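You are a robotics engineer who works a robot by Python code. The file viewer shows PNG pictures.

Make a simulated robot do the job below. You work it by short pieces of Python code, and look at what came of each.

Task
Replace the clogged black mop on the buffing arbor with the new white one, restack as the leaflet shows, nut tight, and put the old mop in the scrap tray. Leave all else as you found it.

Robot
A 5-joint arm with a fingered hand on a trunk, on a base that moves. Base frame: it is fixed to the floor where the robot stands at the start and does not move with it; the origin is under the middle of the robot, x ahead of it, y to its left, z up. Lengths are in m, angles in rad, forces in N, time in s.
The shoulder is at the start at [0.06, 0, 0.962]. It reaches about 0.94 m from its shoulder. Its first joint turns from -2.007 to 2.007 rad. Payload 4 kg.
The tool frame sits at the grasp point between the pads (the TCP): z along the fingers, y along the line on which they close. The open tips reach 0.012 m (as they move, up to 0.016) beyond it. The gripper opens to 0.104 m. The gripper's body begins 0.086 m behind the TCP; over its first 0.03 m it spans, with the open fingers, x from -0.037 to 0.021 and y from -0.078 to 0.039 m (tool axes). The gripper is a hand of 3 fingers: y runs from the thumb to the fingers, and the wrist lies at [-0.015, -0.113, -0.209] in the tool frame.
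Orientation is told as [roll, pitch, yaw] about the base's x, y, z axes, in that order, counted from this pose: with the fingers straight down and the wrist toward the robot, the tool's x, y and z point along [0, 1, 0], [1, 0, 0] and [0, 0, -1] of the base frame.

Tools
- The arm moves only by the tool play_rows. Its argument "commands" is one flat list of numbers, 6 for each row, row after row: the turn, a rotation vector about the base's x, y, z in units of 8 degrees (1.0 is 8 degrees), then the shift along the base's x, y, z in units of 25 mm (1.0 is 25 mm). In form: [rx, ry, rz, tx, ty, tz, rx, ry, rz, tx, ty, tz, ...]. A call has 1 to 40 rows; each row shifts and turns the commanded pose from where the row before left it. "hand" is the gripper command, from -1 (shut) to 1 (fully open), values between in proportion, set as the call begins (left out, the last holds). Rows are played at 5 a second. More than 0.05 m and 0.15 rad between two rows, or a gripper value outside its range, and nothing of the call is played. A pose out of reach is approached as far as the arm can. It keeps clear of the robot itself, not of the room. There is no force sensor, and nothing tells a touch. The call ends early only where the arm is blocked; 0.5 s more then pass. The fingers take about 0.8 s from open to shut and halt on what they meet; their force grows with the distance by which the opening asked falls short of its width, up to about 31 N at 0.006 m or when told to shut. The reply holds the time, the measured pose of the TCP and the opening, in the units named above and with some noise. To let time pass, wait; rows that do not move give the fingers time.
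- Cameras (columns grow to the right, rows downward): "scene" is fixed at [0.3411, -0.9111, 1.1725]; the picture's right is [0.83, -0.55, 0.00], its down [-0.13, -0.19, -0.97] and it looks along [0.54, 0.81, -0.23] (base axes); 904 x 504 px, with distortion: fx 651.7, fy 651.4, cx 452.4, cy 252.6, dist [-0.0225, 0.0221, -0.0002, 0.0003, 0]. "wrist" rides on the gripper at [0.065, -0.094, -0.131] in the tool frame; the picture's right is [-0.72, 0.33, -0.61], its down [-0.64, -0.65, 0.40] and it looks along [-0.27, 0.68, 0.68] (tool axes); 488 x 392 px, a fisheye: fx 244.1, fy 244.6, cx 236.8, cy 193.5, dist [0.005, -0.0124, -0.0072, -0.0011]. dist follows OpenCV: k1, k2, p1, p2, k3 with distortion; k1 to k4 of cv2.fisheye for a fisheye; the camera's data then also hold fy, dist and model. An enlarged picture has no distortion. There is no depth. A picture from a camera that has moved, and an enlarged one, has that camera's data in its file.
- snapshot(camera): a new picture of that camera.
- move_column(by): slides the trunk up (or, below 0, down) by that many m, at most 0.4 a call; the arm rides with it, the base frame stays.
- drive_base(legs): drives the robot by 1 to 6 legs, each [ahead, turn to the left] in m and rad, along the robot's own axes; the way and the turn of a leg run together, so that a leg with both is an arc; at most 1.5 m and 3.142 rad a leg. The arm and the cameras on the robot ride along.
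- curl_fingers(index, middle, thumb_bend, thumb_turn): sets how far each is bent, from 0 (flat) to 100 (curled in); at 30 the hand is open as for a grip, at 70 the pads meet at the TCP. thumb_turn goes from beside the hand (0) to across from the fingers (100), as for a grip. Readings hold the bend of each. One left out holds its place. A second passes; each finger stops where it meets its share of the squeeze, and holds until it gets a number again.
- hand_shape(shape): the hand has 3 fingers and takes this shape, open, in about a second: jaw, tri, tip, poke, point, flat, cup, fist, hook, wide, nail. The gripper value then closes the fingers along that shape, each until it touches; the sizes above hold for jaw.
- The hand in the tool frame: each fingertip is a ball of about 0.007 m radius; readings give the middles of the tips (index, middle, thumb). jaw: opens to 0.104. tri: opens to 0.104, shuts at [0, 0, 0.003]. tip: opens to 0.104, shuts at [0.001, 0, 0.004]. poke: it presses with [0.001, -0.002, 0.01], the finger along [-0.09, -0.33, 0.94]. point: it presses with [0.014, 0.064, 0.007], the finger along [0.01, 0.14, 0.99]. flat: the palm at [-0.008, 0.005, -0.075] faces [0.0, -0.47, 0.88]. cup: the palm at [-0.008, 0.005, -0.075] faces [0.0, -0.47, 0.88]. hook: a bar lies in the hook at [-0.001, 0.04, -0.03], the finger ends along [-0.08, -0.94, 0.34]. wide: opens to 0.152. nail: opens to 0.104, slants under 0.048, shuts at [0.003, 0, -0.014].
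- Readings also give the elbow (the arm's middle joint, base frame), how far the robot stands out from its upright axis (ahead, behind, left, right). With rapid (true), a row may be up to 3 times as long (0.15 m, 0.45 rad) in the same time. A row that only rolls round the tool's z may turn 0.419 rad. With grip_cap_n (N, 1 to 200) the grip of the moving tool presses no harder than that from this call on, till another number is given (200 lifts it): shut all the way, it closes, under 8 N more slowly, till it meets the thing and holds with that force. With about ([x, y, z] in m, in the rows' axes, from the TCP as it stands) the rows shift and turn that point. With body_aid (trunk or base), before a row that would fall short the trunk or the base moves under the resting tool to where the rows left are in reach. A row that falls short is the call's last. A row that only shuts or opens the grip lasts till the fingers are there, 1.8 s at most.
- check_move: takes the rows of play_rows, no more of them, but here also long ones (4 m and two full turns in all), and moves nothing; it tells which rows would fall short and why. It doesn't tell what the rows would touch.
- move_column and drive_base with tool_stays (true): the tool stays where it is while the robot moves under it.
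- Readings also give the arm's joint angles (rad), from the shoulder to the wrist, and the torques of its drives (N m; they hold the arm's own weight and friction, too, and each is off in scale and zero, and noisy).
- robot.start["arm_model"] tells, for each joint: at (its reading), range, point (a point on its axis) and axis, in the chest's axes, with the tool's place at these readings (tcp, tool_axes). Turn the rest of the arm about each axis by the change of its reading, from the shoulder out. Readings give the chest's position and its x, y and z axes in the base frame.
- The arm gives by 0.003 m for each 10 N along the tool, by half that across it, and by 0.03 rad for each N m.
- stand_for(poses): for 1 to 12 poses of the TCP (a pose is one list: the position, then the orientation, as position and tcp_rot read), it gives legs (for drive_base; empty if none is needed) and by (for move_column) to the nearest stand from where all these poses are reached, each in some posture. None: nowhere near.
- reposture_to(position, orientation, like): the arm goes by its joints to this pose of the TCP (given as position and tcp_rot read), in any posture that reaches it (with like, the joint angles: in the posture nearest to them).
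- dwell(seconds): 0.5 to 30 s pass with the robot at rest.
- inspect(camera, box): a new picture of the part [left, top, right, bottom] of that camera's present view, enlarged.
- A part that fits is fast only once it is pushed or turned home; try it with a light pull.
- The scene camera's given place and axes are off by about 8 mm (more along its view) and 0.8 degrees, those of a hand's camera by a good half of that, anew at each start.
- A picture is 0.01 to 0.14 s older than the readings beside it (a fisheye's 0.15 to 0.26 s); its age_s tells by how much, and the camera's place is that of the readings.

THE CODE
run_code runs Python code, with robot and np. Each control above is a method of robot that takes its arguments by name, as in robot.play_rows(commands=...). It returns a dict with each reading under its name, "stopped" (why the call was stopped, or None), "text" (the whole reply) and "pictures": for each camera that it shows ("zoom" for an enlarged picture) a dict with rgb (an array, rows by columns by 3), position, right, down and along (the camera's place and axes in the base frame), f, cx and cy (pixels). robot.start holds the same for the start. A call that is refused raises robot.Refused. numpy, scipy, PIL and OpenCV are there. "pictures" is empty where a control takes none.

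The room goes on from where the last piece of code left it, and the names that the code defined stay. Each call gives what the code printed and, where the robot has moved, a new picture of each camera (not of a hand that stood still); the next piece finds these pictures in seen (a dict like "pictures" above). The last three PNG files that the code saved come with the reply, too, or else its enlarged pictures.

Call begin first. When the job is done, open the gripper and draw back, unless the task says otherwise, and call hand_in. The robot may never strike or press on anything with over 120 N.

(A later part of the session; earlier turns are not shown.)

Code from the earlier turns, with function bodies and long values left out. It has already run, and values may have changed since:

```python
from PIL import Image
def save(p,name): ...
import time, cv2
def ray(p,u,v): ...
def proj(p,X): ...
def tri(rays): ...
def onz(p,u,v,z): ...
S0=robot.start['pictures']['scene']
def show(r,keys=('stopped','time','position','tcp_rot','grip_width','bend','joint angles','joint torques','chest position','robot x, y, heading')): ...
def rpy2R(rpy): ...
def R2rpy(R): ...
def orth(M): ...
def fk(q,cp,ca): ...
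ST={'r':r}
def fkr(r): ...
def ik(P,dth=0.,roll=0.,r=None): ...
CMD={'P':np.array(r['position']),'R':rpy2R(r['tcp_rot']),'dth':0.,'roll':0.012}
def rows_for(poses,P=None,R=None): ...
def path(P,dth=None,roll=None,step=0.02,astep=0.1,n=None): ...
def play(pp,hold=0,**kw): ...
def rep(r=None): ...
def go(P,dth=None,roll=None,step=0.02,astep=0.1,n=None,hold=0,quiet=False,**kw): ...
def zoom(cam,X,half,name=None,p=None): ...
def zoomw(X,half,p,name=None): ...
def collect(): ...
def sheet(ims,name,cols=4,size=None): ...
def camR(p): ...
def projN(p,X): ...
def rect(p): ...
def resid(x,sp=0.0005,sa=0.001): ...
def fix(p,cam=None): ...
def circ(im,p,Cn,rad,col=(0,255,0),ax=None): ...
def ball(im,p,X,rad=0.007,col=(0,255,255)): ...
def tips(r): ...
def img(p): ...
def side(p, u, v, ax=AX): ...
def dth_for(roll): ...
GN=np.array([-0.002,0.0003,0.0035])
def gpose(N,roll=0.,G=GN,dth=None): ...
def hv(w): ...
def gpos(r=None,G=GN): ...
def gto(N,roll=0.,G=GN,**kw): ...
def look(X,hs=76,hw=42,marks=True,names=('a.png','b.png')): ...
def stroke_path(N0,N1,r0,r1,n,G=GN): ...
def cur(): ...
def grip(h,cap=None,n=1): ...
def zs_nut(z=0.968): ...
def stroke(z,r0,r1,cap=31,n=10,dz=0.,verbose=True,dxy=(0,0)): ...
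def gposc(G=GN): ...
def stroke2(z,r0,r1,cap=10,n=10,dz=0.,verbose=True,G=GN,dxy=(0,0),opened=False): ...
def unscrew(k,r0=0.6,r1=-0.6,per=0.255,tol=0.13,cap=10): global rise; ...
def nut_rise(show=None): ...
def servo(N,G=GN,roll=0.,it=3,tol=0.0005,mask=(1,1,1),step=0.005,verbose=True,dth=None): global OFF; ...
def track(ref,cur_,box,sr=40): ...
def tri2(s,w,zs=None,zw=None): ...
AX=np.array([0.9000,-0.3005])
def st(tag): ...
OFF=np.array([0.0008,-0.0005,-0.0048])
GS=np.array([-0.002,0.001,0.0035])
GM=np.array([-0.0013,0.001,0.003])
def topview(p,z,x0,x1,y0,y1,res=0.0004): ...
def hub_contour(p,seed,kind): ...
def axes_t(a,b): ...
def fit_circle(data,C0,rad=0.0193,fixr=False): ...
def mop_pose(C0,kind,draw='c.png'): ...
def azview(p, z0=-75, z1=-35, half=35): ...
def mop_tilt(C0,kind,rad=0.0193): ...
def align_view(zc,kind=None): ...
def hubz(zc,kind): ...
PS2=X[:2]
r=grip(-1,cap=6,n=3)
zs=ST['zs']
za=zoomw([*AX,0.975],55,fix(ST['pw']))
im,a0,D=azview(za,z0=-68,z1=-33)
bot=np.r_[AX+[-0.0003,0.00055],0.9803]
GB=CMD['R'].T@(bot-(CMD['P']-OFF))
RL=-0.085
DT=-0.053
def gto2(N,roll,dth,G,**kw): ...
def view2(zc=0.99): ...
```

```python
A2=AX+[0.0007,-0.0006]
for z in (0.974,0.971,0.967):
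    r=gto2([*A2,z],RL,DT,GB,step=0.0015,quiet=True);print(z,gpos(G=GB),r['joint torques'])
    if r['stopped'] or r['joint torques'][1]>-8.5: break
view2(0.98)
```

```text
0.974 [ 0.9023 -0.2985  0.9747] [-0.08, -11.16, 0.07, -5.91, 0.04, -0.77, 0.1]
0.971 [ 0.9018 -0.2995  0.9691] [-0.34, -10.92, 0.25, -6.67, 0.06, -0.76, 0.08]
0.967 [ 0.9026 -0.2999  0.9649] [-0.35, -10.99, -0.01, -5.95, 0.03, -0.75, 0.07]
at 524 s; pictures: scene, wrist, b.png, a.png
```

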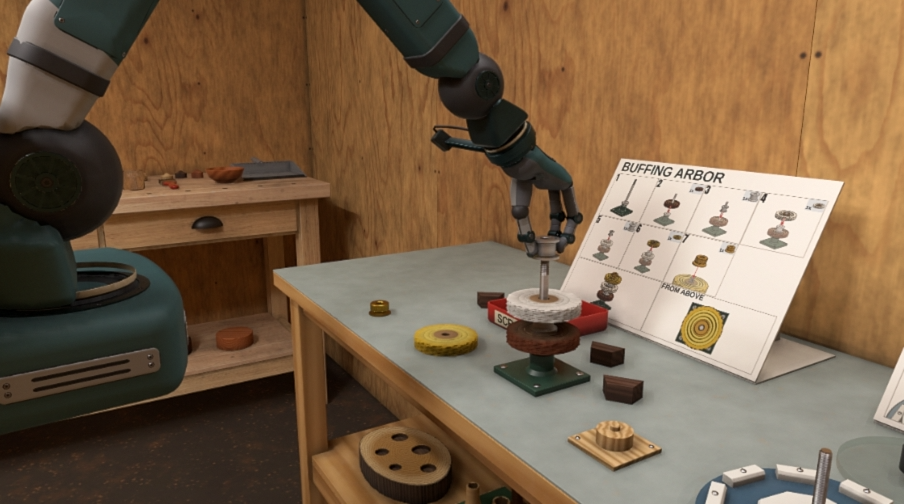

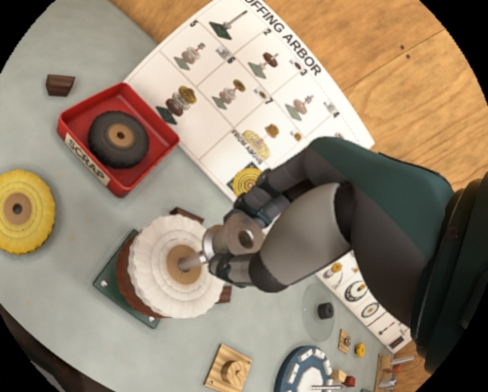

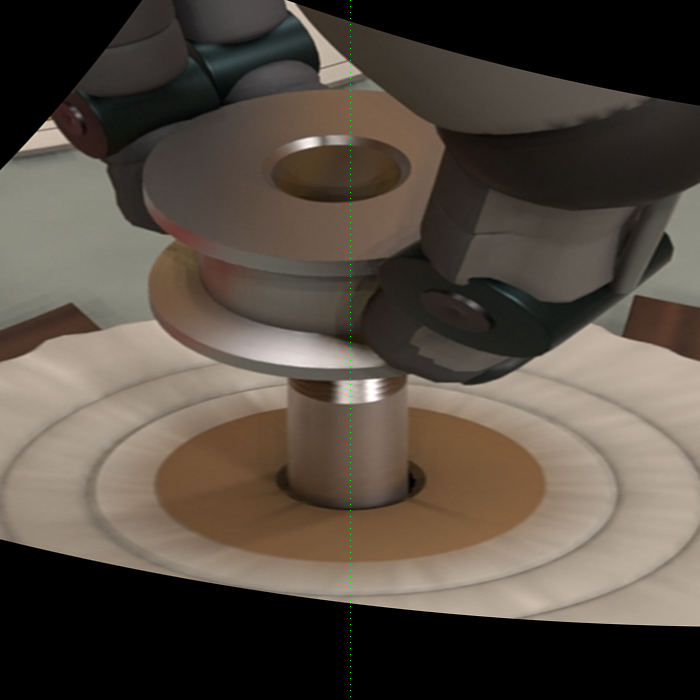

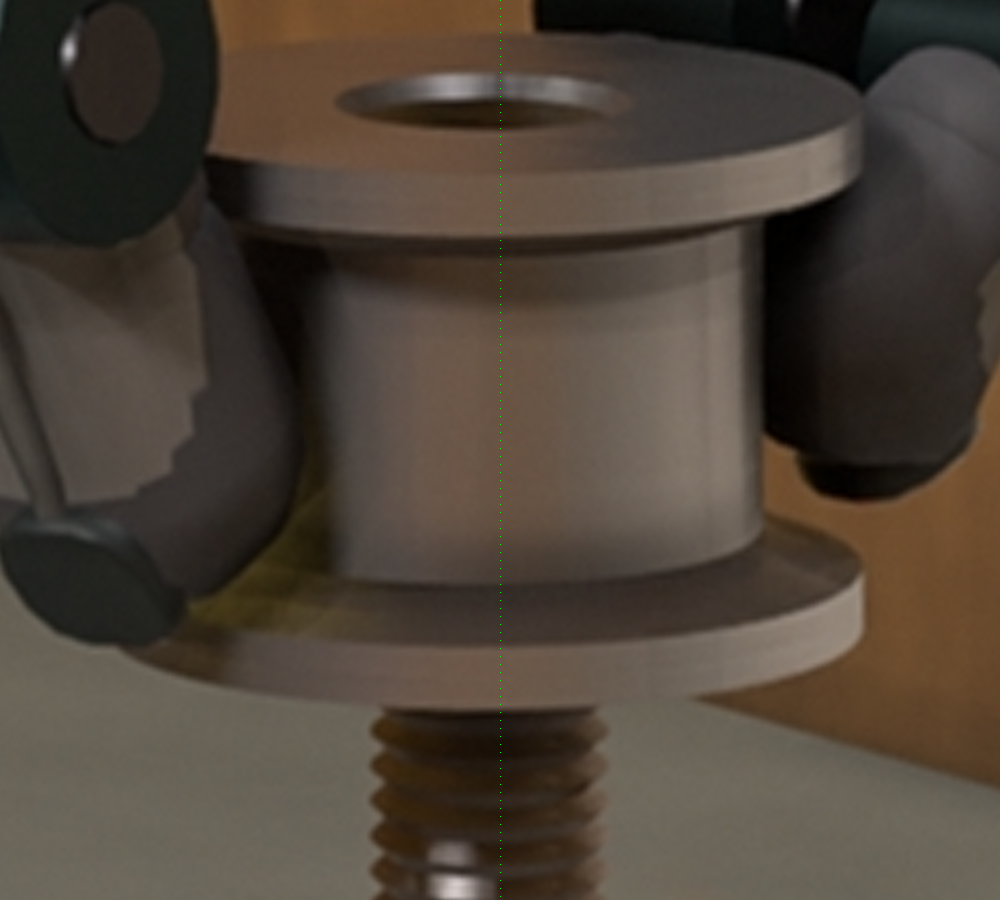

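```python
for z in (0.955,0.94,0.925,0.916,0.913,0.9115):
    r=gto2([*A2,z],RL,DT,GB,step=0.003 if z>0.915 else 0.0015,quiet=True);print(z,gpos(G=GB),r['joint torques'])
    if r['stopped'] or r['joint torques'][1]>-9.5: break
look([*AX,0.935],hs=76,hw=60);
```

```text
0.955 [ 0.9016 -0.3015  0.954 ] [0.23, -11.17, -0.15, -5.75, 0.03, -0.75, 0.06]
0.94 [ 0.9022 -0.2999  0.939 ] [0.29, -11.06, 0.37, -5.62, 0.06, -0.76, 0.18]
0.925 [ 0.9032 -0.3003  0.9234] [0.85, -12.18, 0.52, -5.82, 0.04, -1.04, 0.02]
0.916 [ 0.9026 -0.3004  0.9141] [0.21, -11.56, 0.39, -5.73, 0.06, -0.81, 0.21]
0.913 [ 0.9021 -0.3013  0.9111] [1.3, -12.02, -0.22, -4.76, 0.12, -0.68, 0.13]
0.9115 [ 0.9019 -0.3018  0.9099] [0.17, -12.08, 0.26, -5.68, 0.09, -0.79, 0.11]
at 531 s; pictures: scene, wrist, a.png, b.png
```

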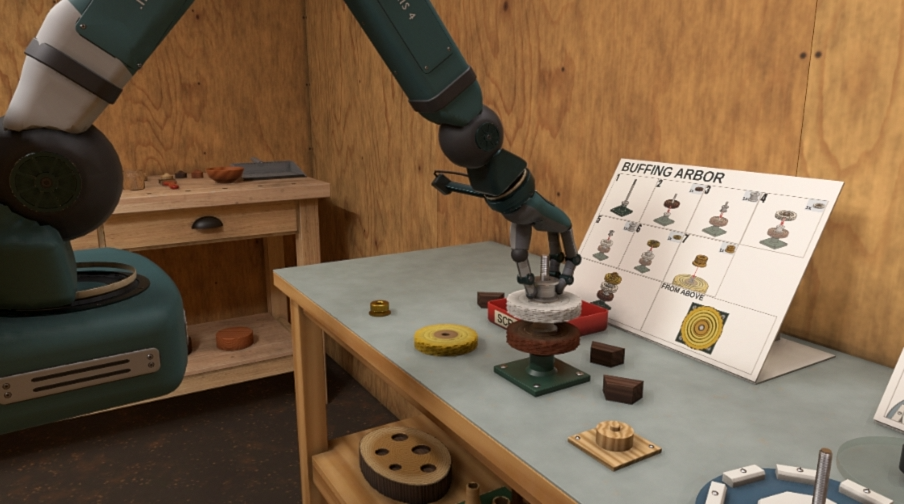

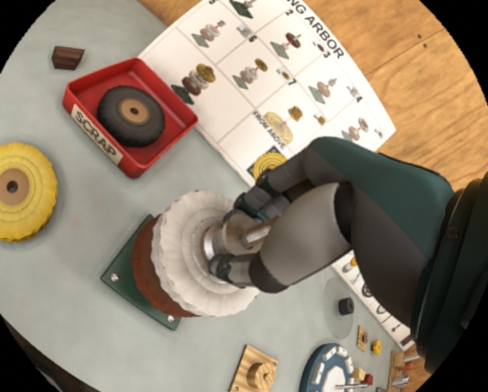

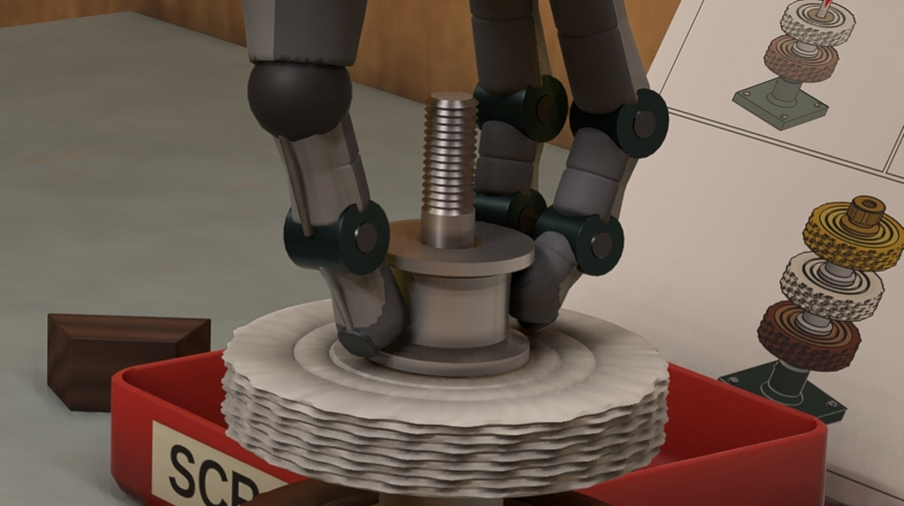

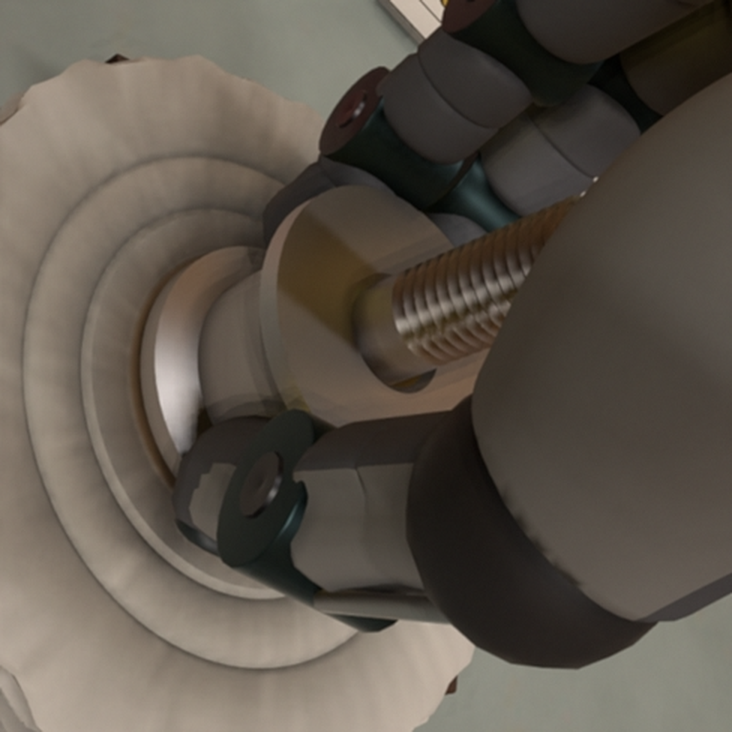

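```python
grip(hv(0.058),n=3)
gto2([*A2,0.93],RL,DT,GB,step=0.004)
gto2([*A2,1.0],RL,DT,GB,step=0.012)
zz=zoom('scene',[*AX,0.935],76,'c.png',p=fix(S0))
PY2=np.array([0.8557,-0.1258])
gto([*PY2,1.01],G=GM,step=0.025)
r=robot.hand_shape(shape='wide');ST['r']=r
grip(0.65,n=2)
gto([*PY2,0.85],G=GM,step=0.02)
ST['r']=robot.dwell(seconds=1.5)
look([*PY2,0.82],hs=76,hw=60);
```

```text
t 533.9 pos [0.9015, -0.3, 0.9467] err mm [ 1.7 -1.   1.5] rot err [-0.     0.002 -0.004] w 0.0582 bend [47.0, 48.0, 48.0, 100.0] tq [-0.14, -10.84, 0.29, -6.32, 0.06, -0.54, 0.14] cz 1.1117
t 535.5 pos [0.8987, -0.297, 1.0178] err mm [-1.1  2.   2.6] rot err [ 0.003  0.    -0.003] w 0.0582 bend [47.0, 48.0, 48.0, 100.0] tq [0.34, -10.36, -0.27, -7.01, 0.11, -0.6, 0.21] cz 1.1117
t 537.6 pos [0.8541, -0.1273, 1.0132] err mm [-1.1 -2.   5. ] rot err [ 0.003  0.005 -0.007] w 0.0582 bend [47.0, 48.0, 48.0, 100.0] tq [0.32, -9.91, -0.04, -5.94, 0.1, -0.7, 0.16] cz 1.1117
t 542.1 pos [0.8551, -0.1259, 0.8489] err mm [-0.1 -0.6  0.7] rot err [ 0.001  0.007 -0.008] w 0.1263 bend [25.0, 24.0, 1.0, 100.0] tq [0.56, -13.05, 0.32, -3.39, 0.02, -0.7, 0.03] cz 1.1117
at 544 s; pictures: scene, wrist, c.png, a.png, b.png
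```

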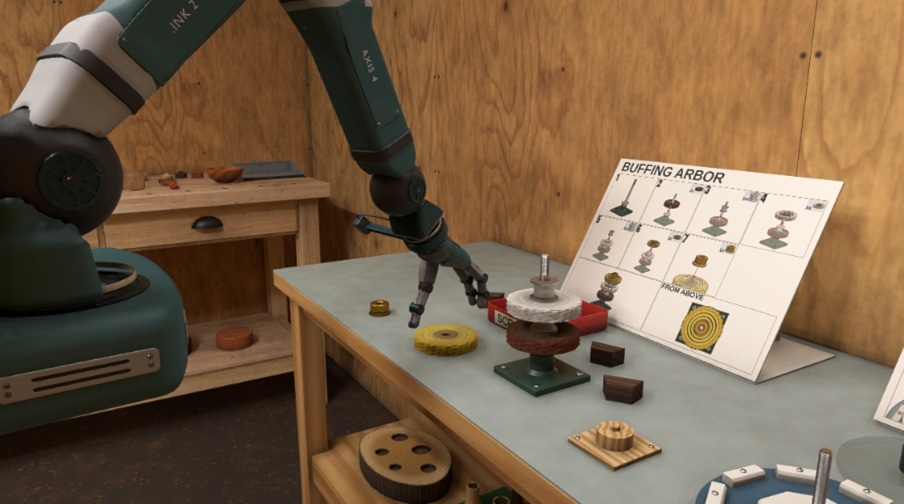

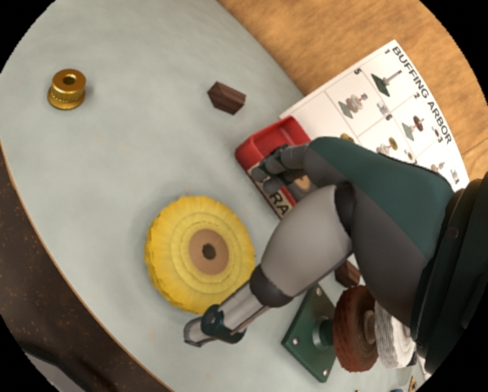

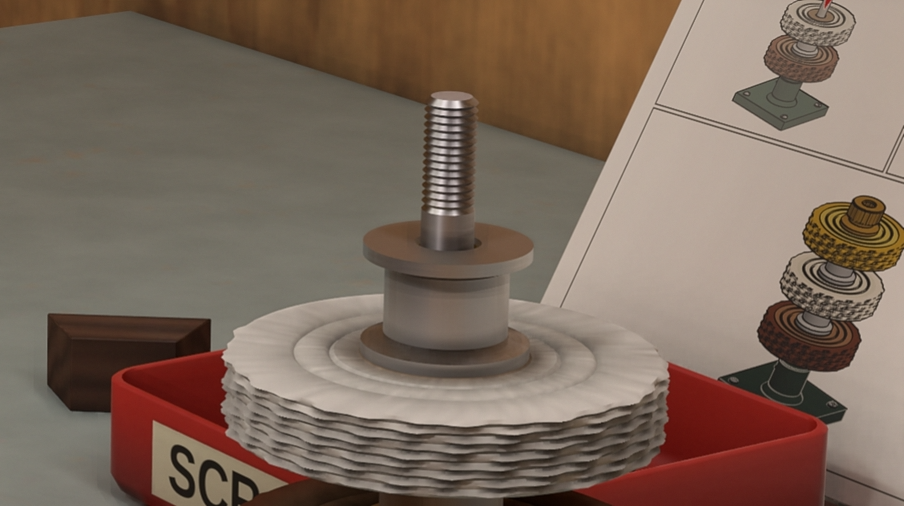

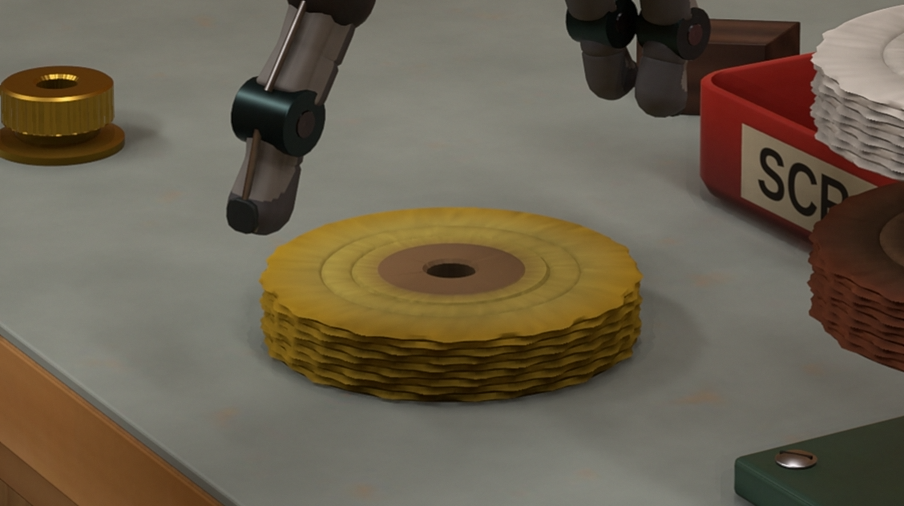

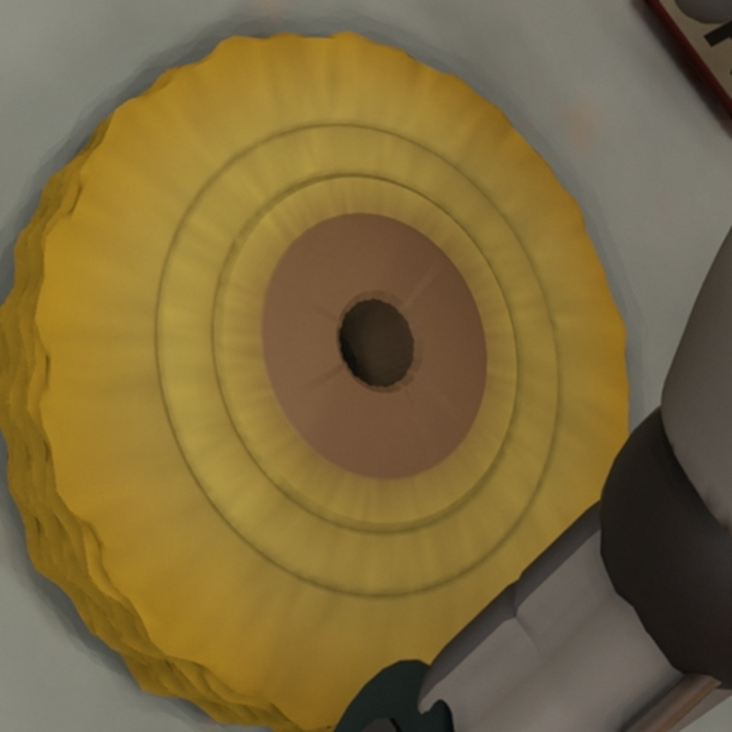

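```python
X,e=tri2((451,268),(380,341));print(X,e)
PY2=(PY2+X[:2])/2
OFF[2]=-0.0022
gto([*PY2,0.825],G=GM,step=0.006);e1=gpos(G=GM)[2]-0.825
gto([*PY2,0.816],G=GM,step=0.004);e2=gpos(G=GM)[2]-0.816
OFF[2]-=(e1+e2)/2;print(e1,e2,OFF)
gto([*PY2,0.8102],G=GM,step=0.003);print(gpos(G=GM))
r=grip(-1,cap=10,n=3);rep();print(r['fingertips']);print(tips(r))
zz=zoom('scene',[*PY2,0.82],76,'c.png',p=fix(S0))
gto([*PY2,0.825],G=GM,step=0.003)
look([*PY2,0.83],hs=76,hw=70);
```

```text
[ 0.8552 -0.1266  0.8166] 0.9
t 544.9 pos [0.8561, -0.1263, 0.829] err mm [ 1.1 -0.6  3.2] rot err [ 0.001  0.007 -0.007] w 0.1263 bend [25.0, 24.0, 1.0, 100.0] tq [-0.42, -12.38, -0.05, -4.06, 0.13, -0.64, 0.05] cz 1.1117
t 546.0 pos [0.8553, -0.1252, 0.8193] err mm [0.3 0.5 2.5] rot err [ 0.001  0.007 -0.007] w 0.1263 bend [25.0, 24.0, 1.0, 100.0] tq [0.1, -12.51, 0.33, -3.82, -0.01, -0.72, 0.13] cz 1.1117
0.000990167611634507 0.00029016761163458415 [ 0.0008 -0.0005 -0.0028]
t 547.0 pos [0.8544, -0.125, 0.8136] err mm [-0.6  0.7  3.2] rot err [ 0.001  0.007 -0.007] w 0.1263 bend [25.0, 24.0, 1.0, 100.0] tq [0.2, -13.06, 0.31, -3.99, 0.07, -0.69, 0.15] cz 1.1117
[ 0.8557 -0.126   0.8106]
t 549.1 pos [0.8554, -0.1271, 0.8148] err mm [ 0.4 -1.4  4.4] rot err [ 0.001  0.007 -0.007] w 0.0973 bend [33.0, 36.0, 21.0, 98.0] tq [0.67, -11.83, 0.32, -2.23, 0.04, 0.1, 0.1] cz 1.1117
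[[0.0057, 0.0542, 0.0041], [-0.0111, 0.0517, 0.0049], [0.0003, -0.0592, 0.0011]]
[[ 0.9064 -0.1081  0.8104]
 [ 0.9082 -0.125   0.8096]
 [ 0.798  -0.1416  0.8141]]
t 550.4 pos [0.8555, -0.1266, 0.8287] err mm [ 0.5 -0.9  3.5] rot err [ 0.001  0.007 -0.007] w 0.0974 bend [33.0, 36.0, 21.0, 98.0] tq [0.62, -12.78, 0.29, -3.81, 0.11, -0.56, 0.13] cz 1.1117
at 550 s; pictures: scene, wrist, c.png, a.png, b.png
```

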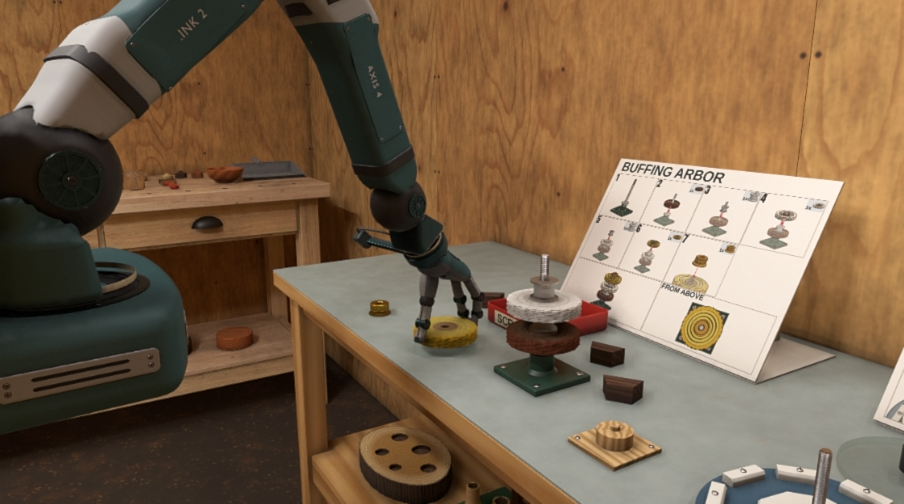

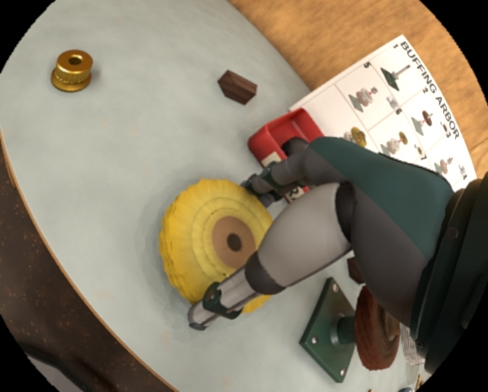

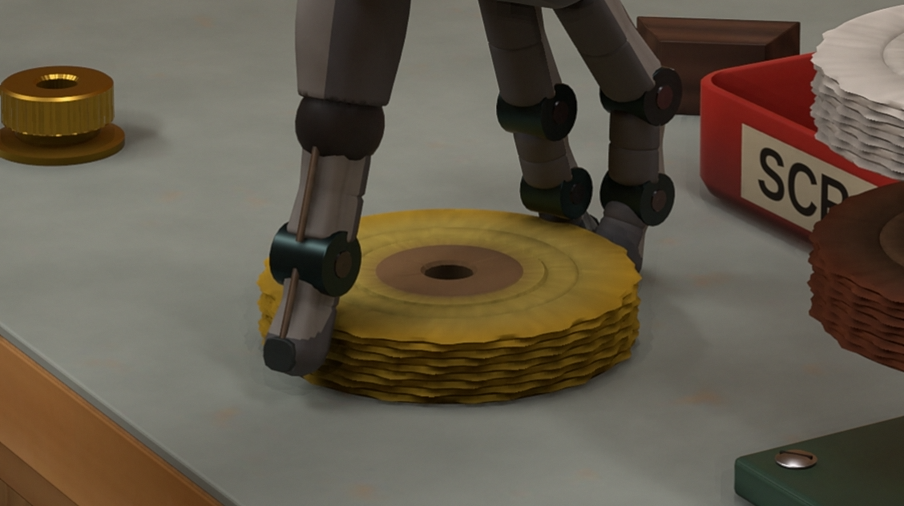

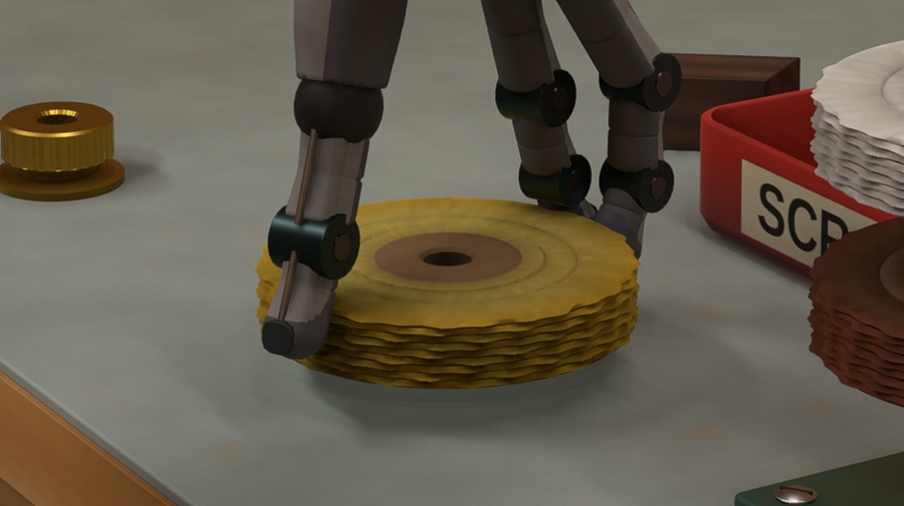

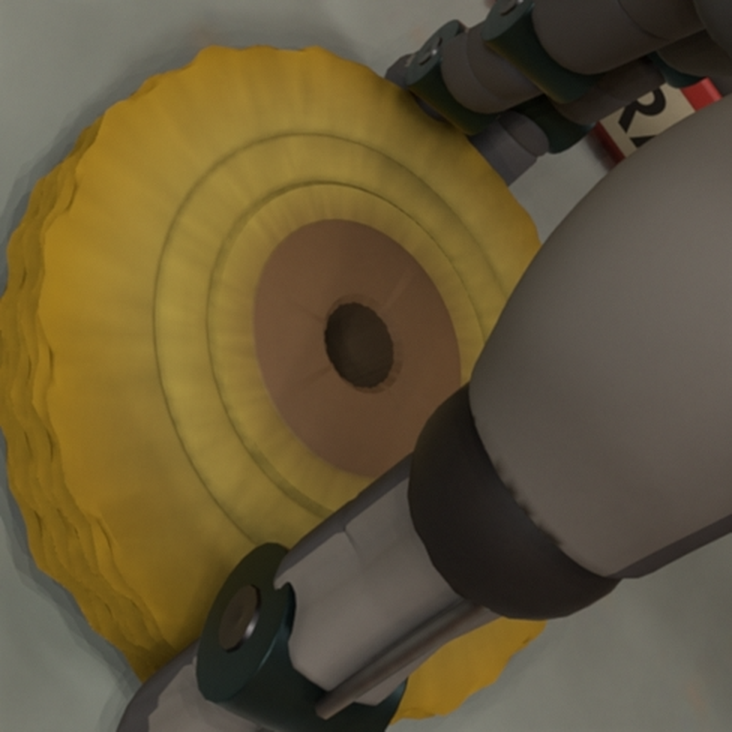

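```python
X,e=tri2((448,257),(363,343));print(X,e,rpy2R(ST['r']['tcp_rot']).T@(X-ST['r']['position']))
gto([*PY2,0.87],G=GM,step=0.008)
gto([*PY2,1.012],G=GM,step=0.012)
gto([*AX,1.008],G=GM,step=0.012)
gto([*AX,0.994],G=GM,step=0.004);print(gpos(G=GM),ST['r']['fingertips'])
align_view(0.99,None)
```

```text
[ 0.8543 -0.1263  0.8295] 0.5 [ 0.0006 -0.0011 -0.0008]
t 552.0 pos [0.8549, -0.1248, 0.8732] err mm [-0.1  0.9  3. ] rot err [ 0.002  0.007 -0.005] w 0.0946 bend [33.0, 35.0, 33.0, 97.0] tq [0.42, -12.1, 0.11, -3.99, 0.07, -0.59, 0.14] cz 1.1117
t 554.8 pos [0.8556, -0.1251, 1.0143] err mm [0.6 0.6 2.1] rot err [ 0.002  0.007 -0.005] w 0.0935 bend [34.0, 35.0, 34.0, 98.0] tq [-0.08, -9.4, 0.09, -6.93, 0.11, -0.66, 0.09] cz 1.1116
t 558.2 pos [0.9008, -0.298, 1.0107] err mm [0.9 1.6 2.5] rot err [ 0.005  0.003 -0.006] w 0.0952 bend [33.0, 35.0, 32.0, 98.0] tq [0.44, -10.88, 0.12, -6.71, 0.03, -0.74, 0.08] cz 1.1117
t 559.5 pos [0.8998, -0.2982, 0.9963] err mm [-0.1  1.4  2.1] rot err [ 0.005  0.004 -0.004] w 0.0945 bend [33.0, 35.0, 33.0, 98.0] tq [-0.98, -11.76, 0.41, -6.51, 0.04, -0.77, 0.16] cz 1.1117
[ 0.9007 -0.2996  0.9933] [[0.0055, 0.055, 0.003], [-0.0109, 0.0535, 0.0044], [-0.0002, -0.0564, 0.0022]]
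at 559 s; pictures: scene, wrist, a.png, b.png
```

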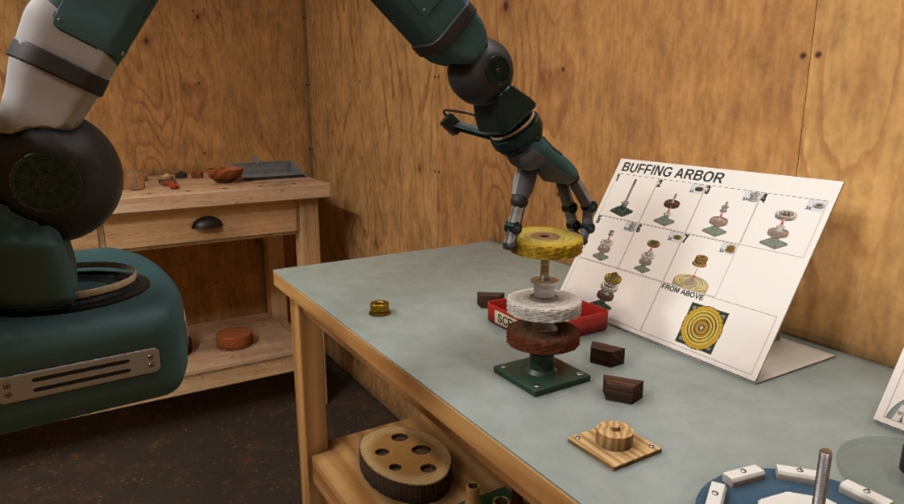

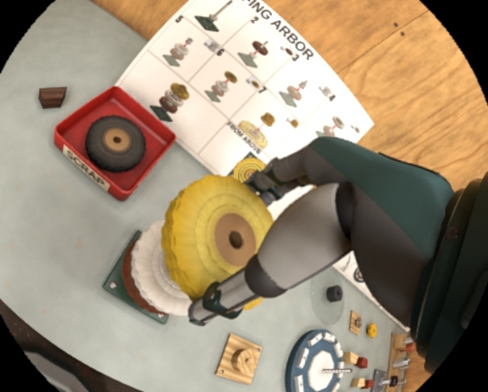

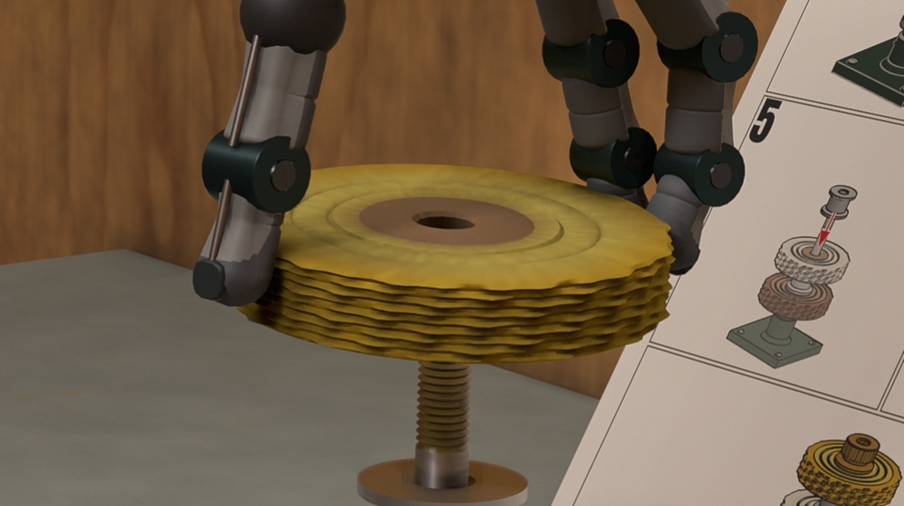

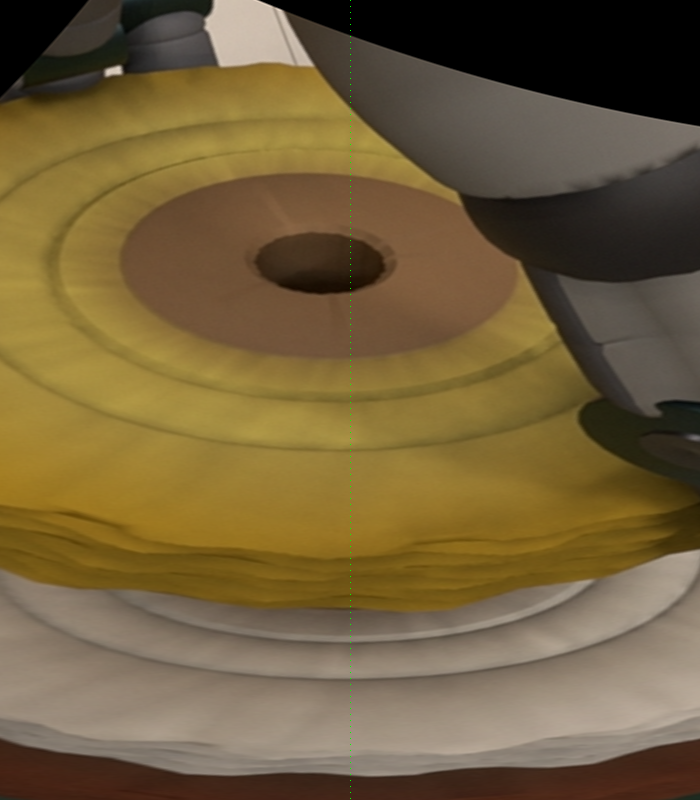

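```python
X,e=tri2((447,220),(0,0)) if False else (onz(fix(ST['zs']),447,220,side(ST['zs'],447,220)[1]),0);print(X,side(ST['zs'],447,220))
x,bot=mop_pose(X,'yellow')
mop_tilt(X,'yellow');
```

```text
[ 0.899  -0.3     0.9978] [-0.0008  0.9978]
top [ 0.9016 -0.298   0.9971] tilt deg [-0.71 -4.12] r 0.0195 res 0.4 bottom-AX mm [1.89 3.95] zb 0.9772
  c [ 0.9015 -0.2967  0.9969] tilt [-0.99 -4.11] res 0.28
  c [ 0.9005 -0.297   0.9988] tilt [-0.8  -4.48] res 0.25
at 559 s; pictures: c.png
```

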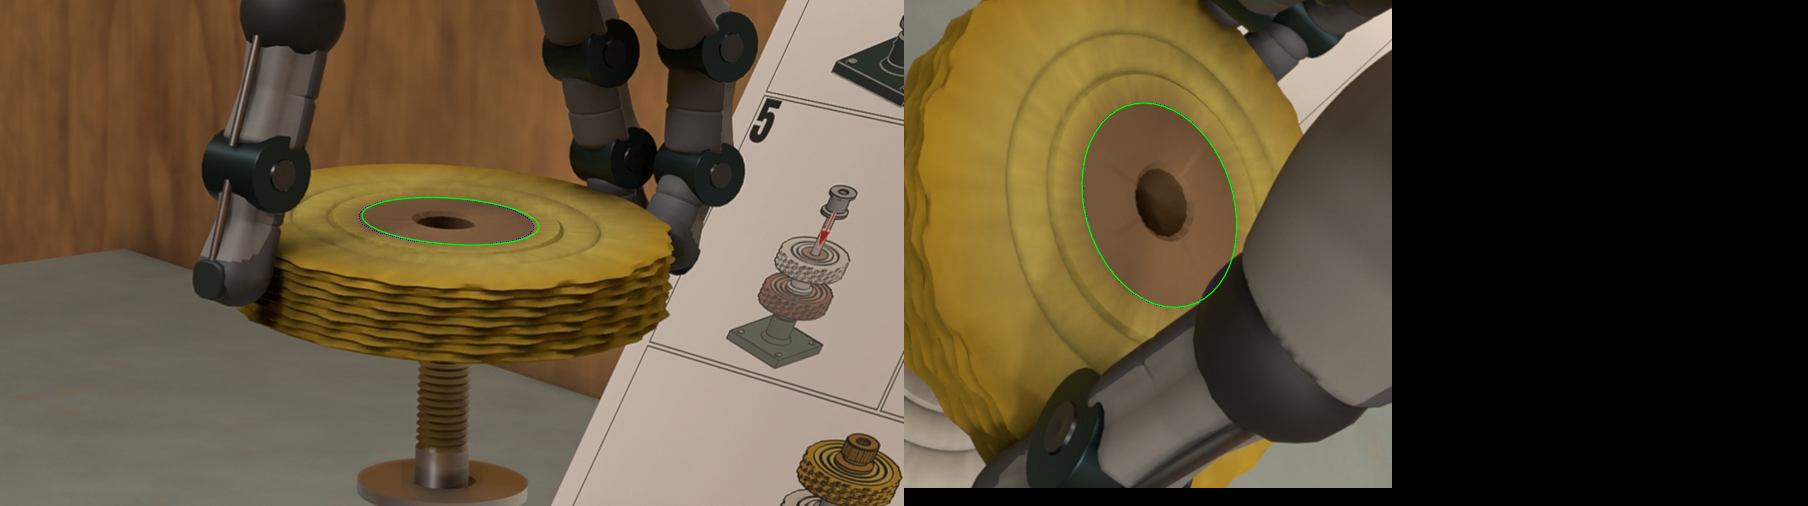

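```python
bot=np.r_[AX+[0.00175,0.004],0.9785]
GB=CMD['R'].T@(bot-(CMD['P']-OFF));print(GB)
RL=-0.126;DT=0.006
gto2([*AX,0.978],RL,DT,GB,n=5)
align_view(0.987,'yellow');x,bot=mop_pose(np.r_[AX,0.997],'yellow',draw=None)
```

```text
[0.0028 0.0025 0.0185]
t 560.9 pos [0.8995, -0.3007, 0.9964] err mm [0.9 1.8 2.6] rot err [ 0.005  0.003 -0.005] w 0.0945 bend [33.0, 35.0, 33.0, 98.0] tq [-0.39, -11.1, 0.65, -7.18, 0.03, -0.55, 0.2] cz 1.1117
hub in scene 446.7630615234375 209.08444213867188 [-0.0008  0.9969]
  c [ 0.9013 -0.2973  0.9962] tilt [-0.25  0.09] res 0.26
  c [ 0.9    -0.3     0.9976] tilt [-0.02 -0.19] res 0.29
top [ 0.9004 -0.3004  0.9969] tilt deg [ 0.08 -0.06] r 0.0194 res 0.4 bottom-AX mm [0.42 0.13] zb 0.9769
at 561 s; pictures: scene, wrist, a.png, b.png
```

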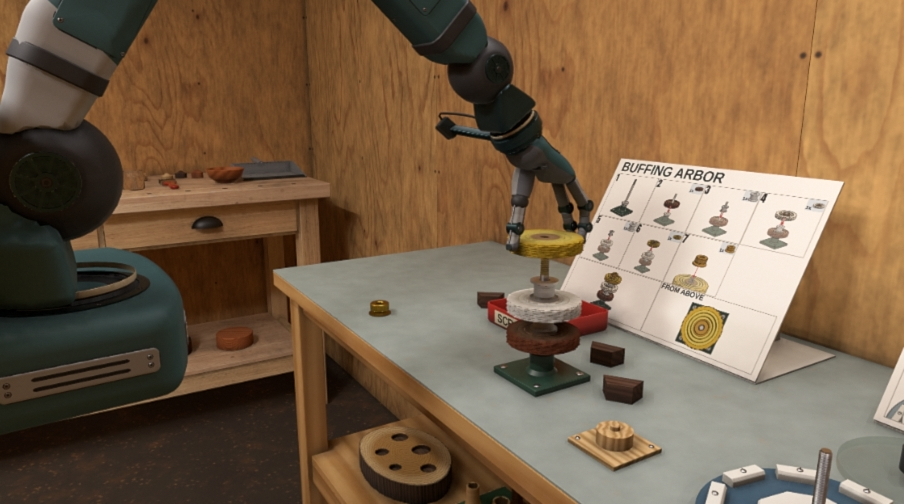

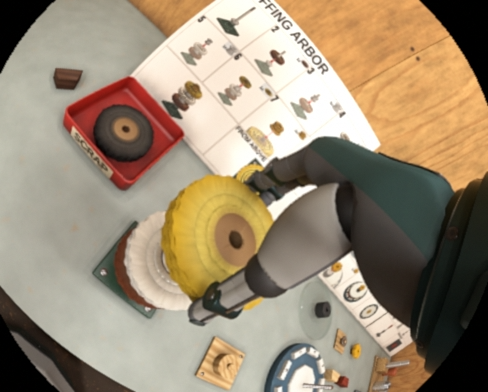

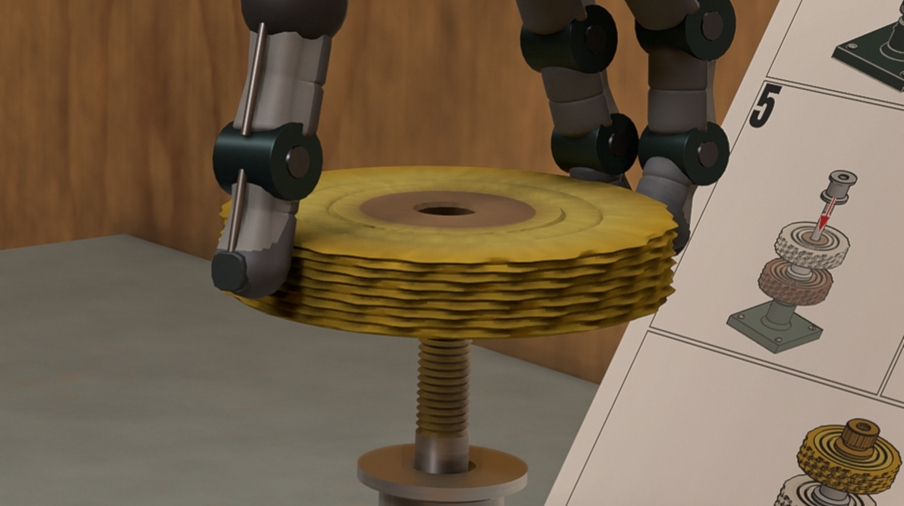

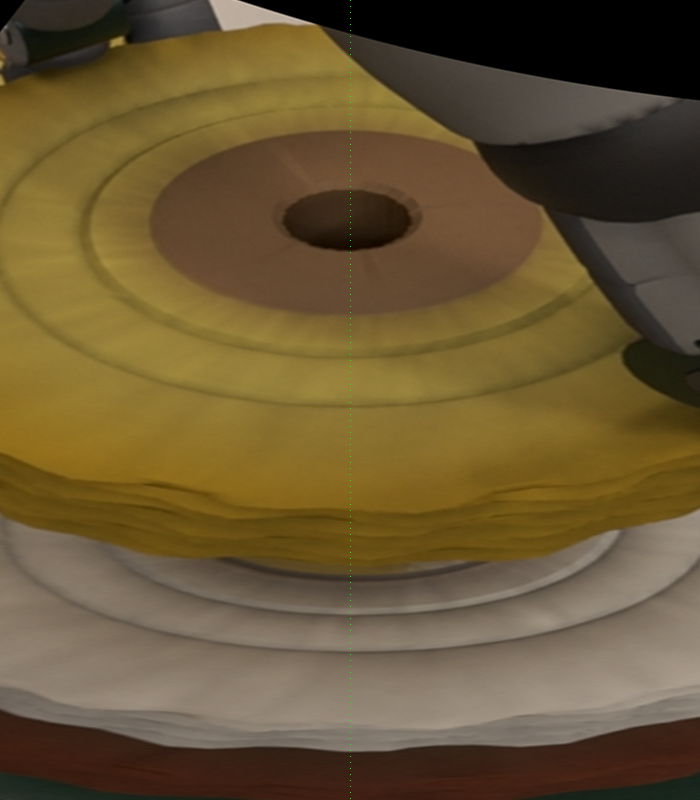

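```python
A2=AX+[0,-0.0008]
for z in (0.974,0.971,0.967,0.96,0.95,0.942,0.9385,0.937):
    r=gto2([*A2,z],RL,DT,GB,step=0.0015 if z>0.965 or z<0.94 else 0.0025,quiet=True)
    try: hz=hubz(z+0.019,'yellow')
    except Exception as ex: hz=np.array([0,z+0.019]);print('no hub')
    print(z,gpos(G=GB),'hub',hz,'d',round(hz[1]-z,4),r['joint torques'])
    if r['stopped'] or r['joint torques'][1]>-9: break
look([*AX,0.95],hs=80,hw=70);
```

```text
0.974 [ 0.901  -0.3023  0.9736] hub [0.0022 0.9925] d 0.0185 [0.3, -11.27, 0.15, -6.39, 0.04, -0.67, 0.12]
0.971 [ 0.9008 -0.3018  0.9702] hub [0.0012 0.9903] d 0.0193 [0.14, -11.56, 0.52, -5.59, 0.04, -0.78, 0.13]
0.967 [ 0.9021 -0.3009  0.9673] hub [0.0008 0.9869] d 0.0199 [1.01, -10.62, 0.08, -4.89, 0.05, -0.28, 0.0]
0.96 [ 0.9011 -0.3012  0.9597] hub [0.     0.9797] d 0.0197 [1.2, -10.47, 0.02, -4.87, 0.08, -0.14, 0.07]
0.95 [ 0.902  -0.3005  0.9514] hub [0.0002 0.9709] d 0.0209 [2.55, -11.03, -0.36, -4.68, 0.13, -0.19, -0.08]
0.942 [ 0.9006 -0.3003  0.9429] hub [0.0003 0.9626] d 0.0206 [2.83, -9.66, 0.58, -5.0, 0.05, -0.33, 0.03]
0.9385 [ 0.9006 -0.3014  0.9375] hub [-0.0004  0.9726] d 0.0341 [3.41, -10.84, 0.2, -5.35, 0.09, -0.38, 0.02]
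0.937 [ 0.9003 -0.2996  0.9383] hub [-0.0006  0.9726] d 0.0356 [2.05, -10.07, 0.41, -4.25, 0.05, -0.25, -0.02]
at 569 s; pictures: scene, wrist, a.png, b.png
```

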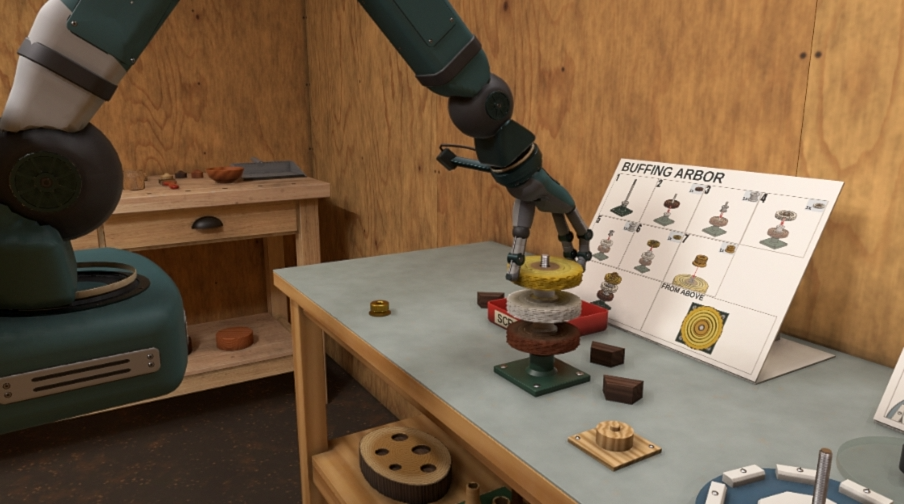

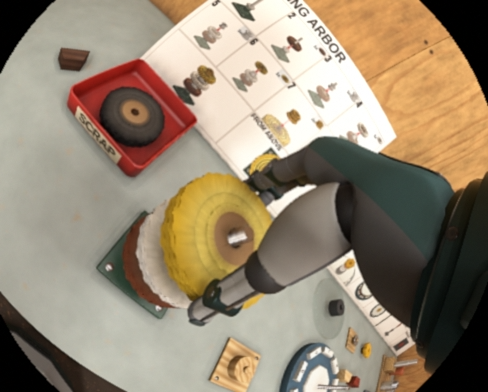

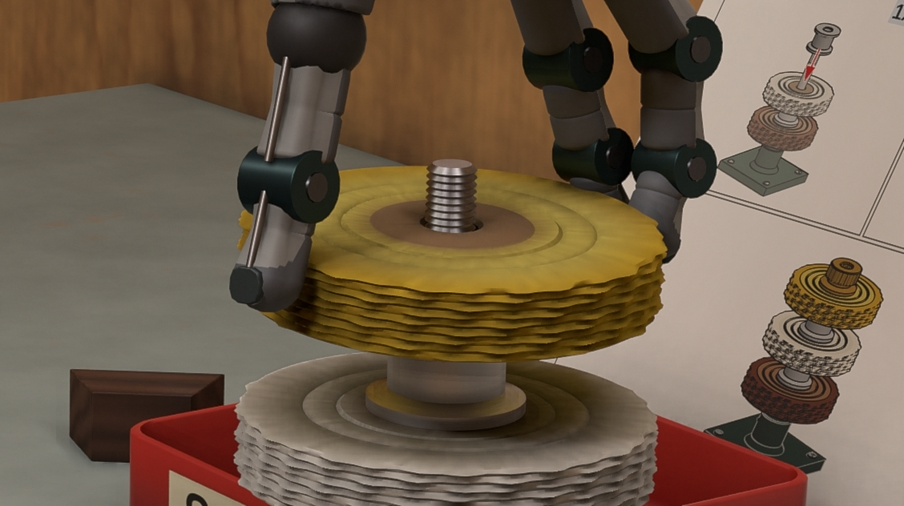

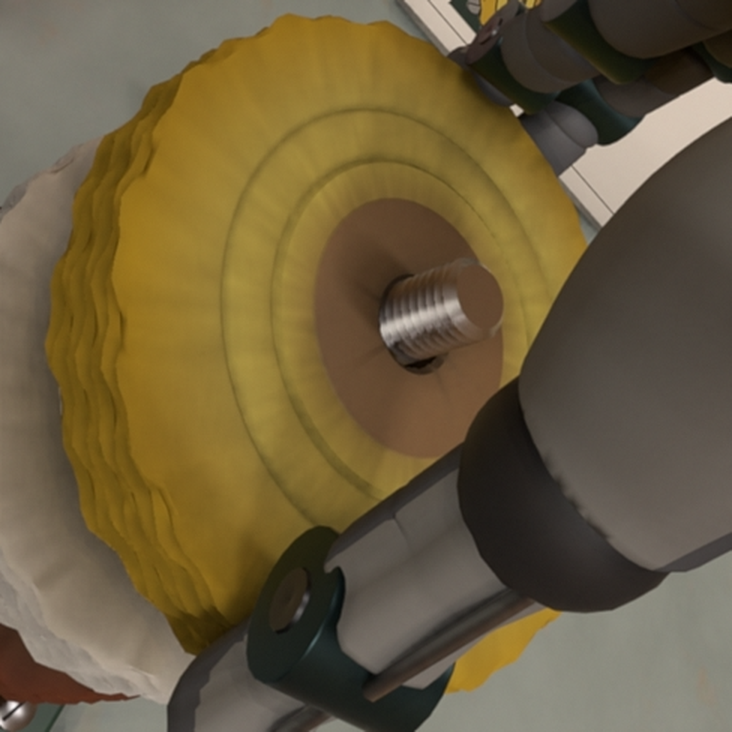

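```python
grip(0.65,n=3)
gto2([*A2,0.96],RL,DT,GB,step=0.005)
gto([*AX,1.02],G=GM,step=0.012)
zc=zoom('scene',[0.9,-0.2833,0.94],76,'c.png')
r=robot.hand_shape(shape='jaw');ST['r']=r
PN2=np.array([0.8405,0.0705])
gto([*PN2,1.0],G=GN,step=0.025,hand=hv(0.056))
gto([*PN2,0.85],G=GN,step=0.02)
ST['r']=robot.dwell(seconds=1.5)
look([*PN2,0.815],hs=76,hw=42);
```

```text
t 571.6 pos [0.8982, -0.3026, 0.9791] err mm [-0.4  0.7  3.3] rot err [ 0.003  0.004 -0.006] w 0.1256 bend [25.0, 24.0, 0.0, 100.0] tq [0.46, -11.43, 0.07, -5.78, 0.05, -0.49, 0.05] cz 1.1117
t 572.8 pos [0.9006, -0.299, 1.0228] err mm [0.7 0.6 2.6] rot err [ 0.004  0.004 -0.003] w 0.1256 bend [25.0, 24.0, 0.0, 100.0] tq [-0.55, -11.0, 0.76, -5.52, 0.04, -0.59, 0.04] cz 1.1117
t 577.7 pos [0.8437, 0.0709, 1.0021] err mm [ 3.8 -0.6  1.4] rot err [-0.002  0.007 -0.007] w 0.0552 bend [48.0, 48.0, 49.0, 100.0] tq [-0.22, -12.18, 0.12, -6.32, 0.15, -0.67, 0.18] cz 1.1117
t 579.8 pos [0.8417, 0.0716, 0.8525] err mm [1.8 0.1 1.8] rot err [-0.002  0.007 -0.007] w 0.0552 bend [48.0, 48.0, 49.0, 100.0] tq [0.57, -15.06, 0.51, -4.86, -0.02, -0.56, 0.16] cz 1.1117
at 581 s; pictures: scene, wrist, c.png, a.png, b.png
```

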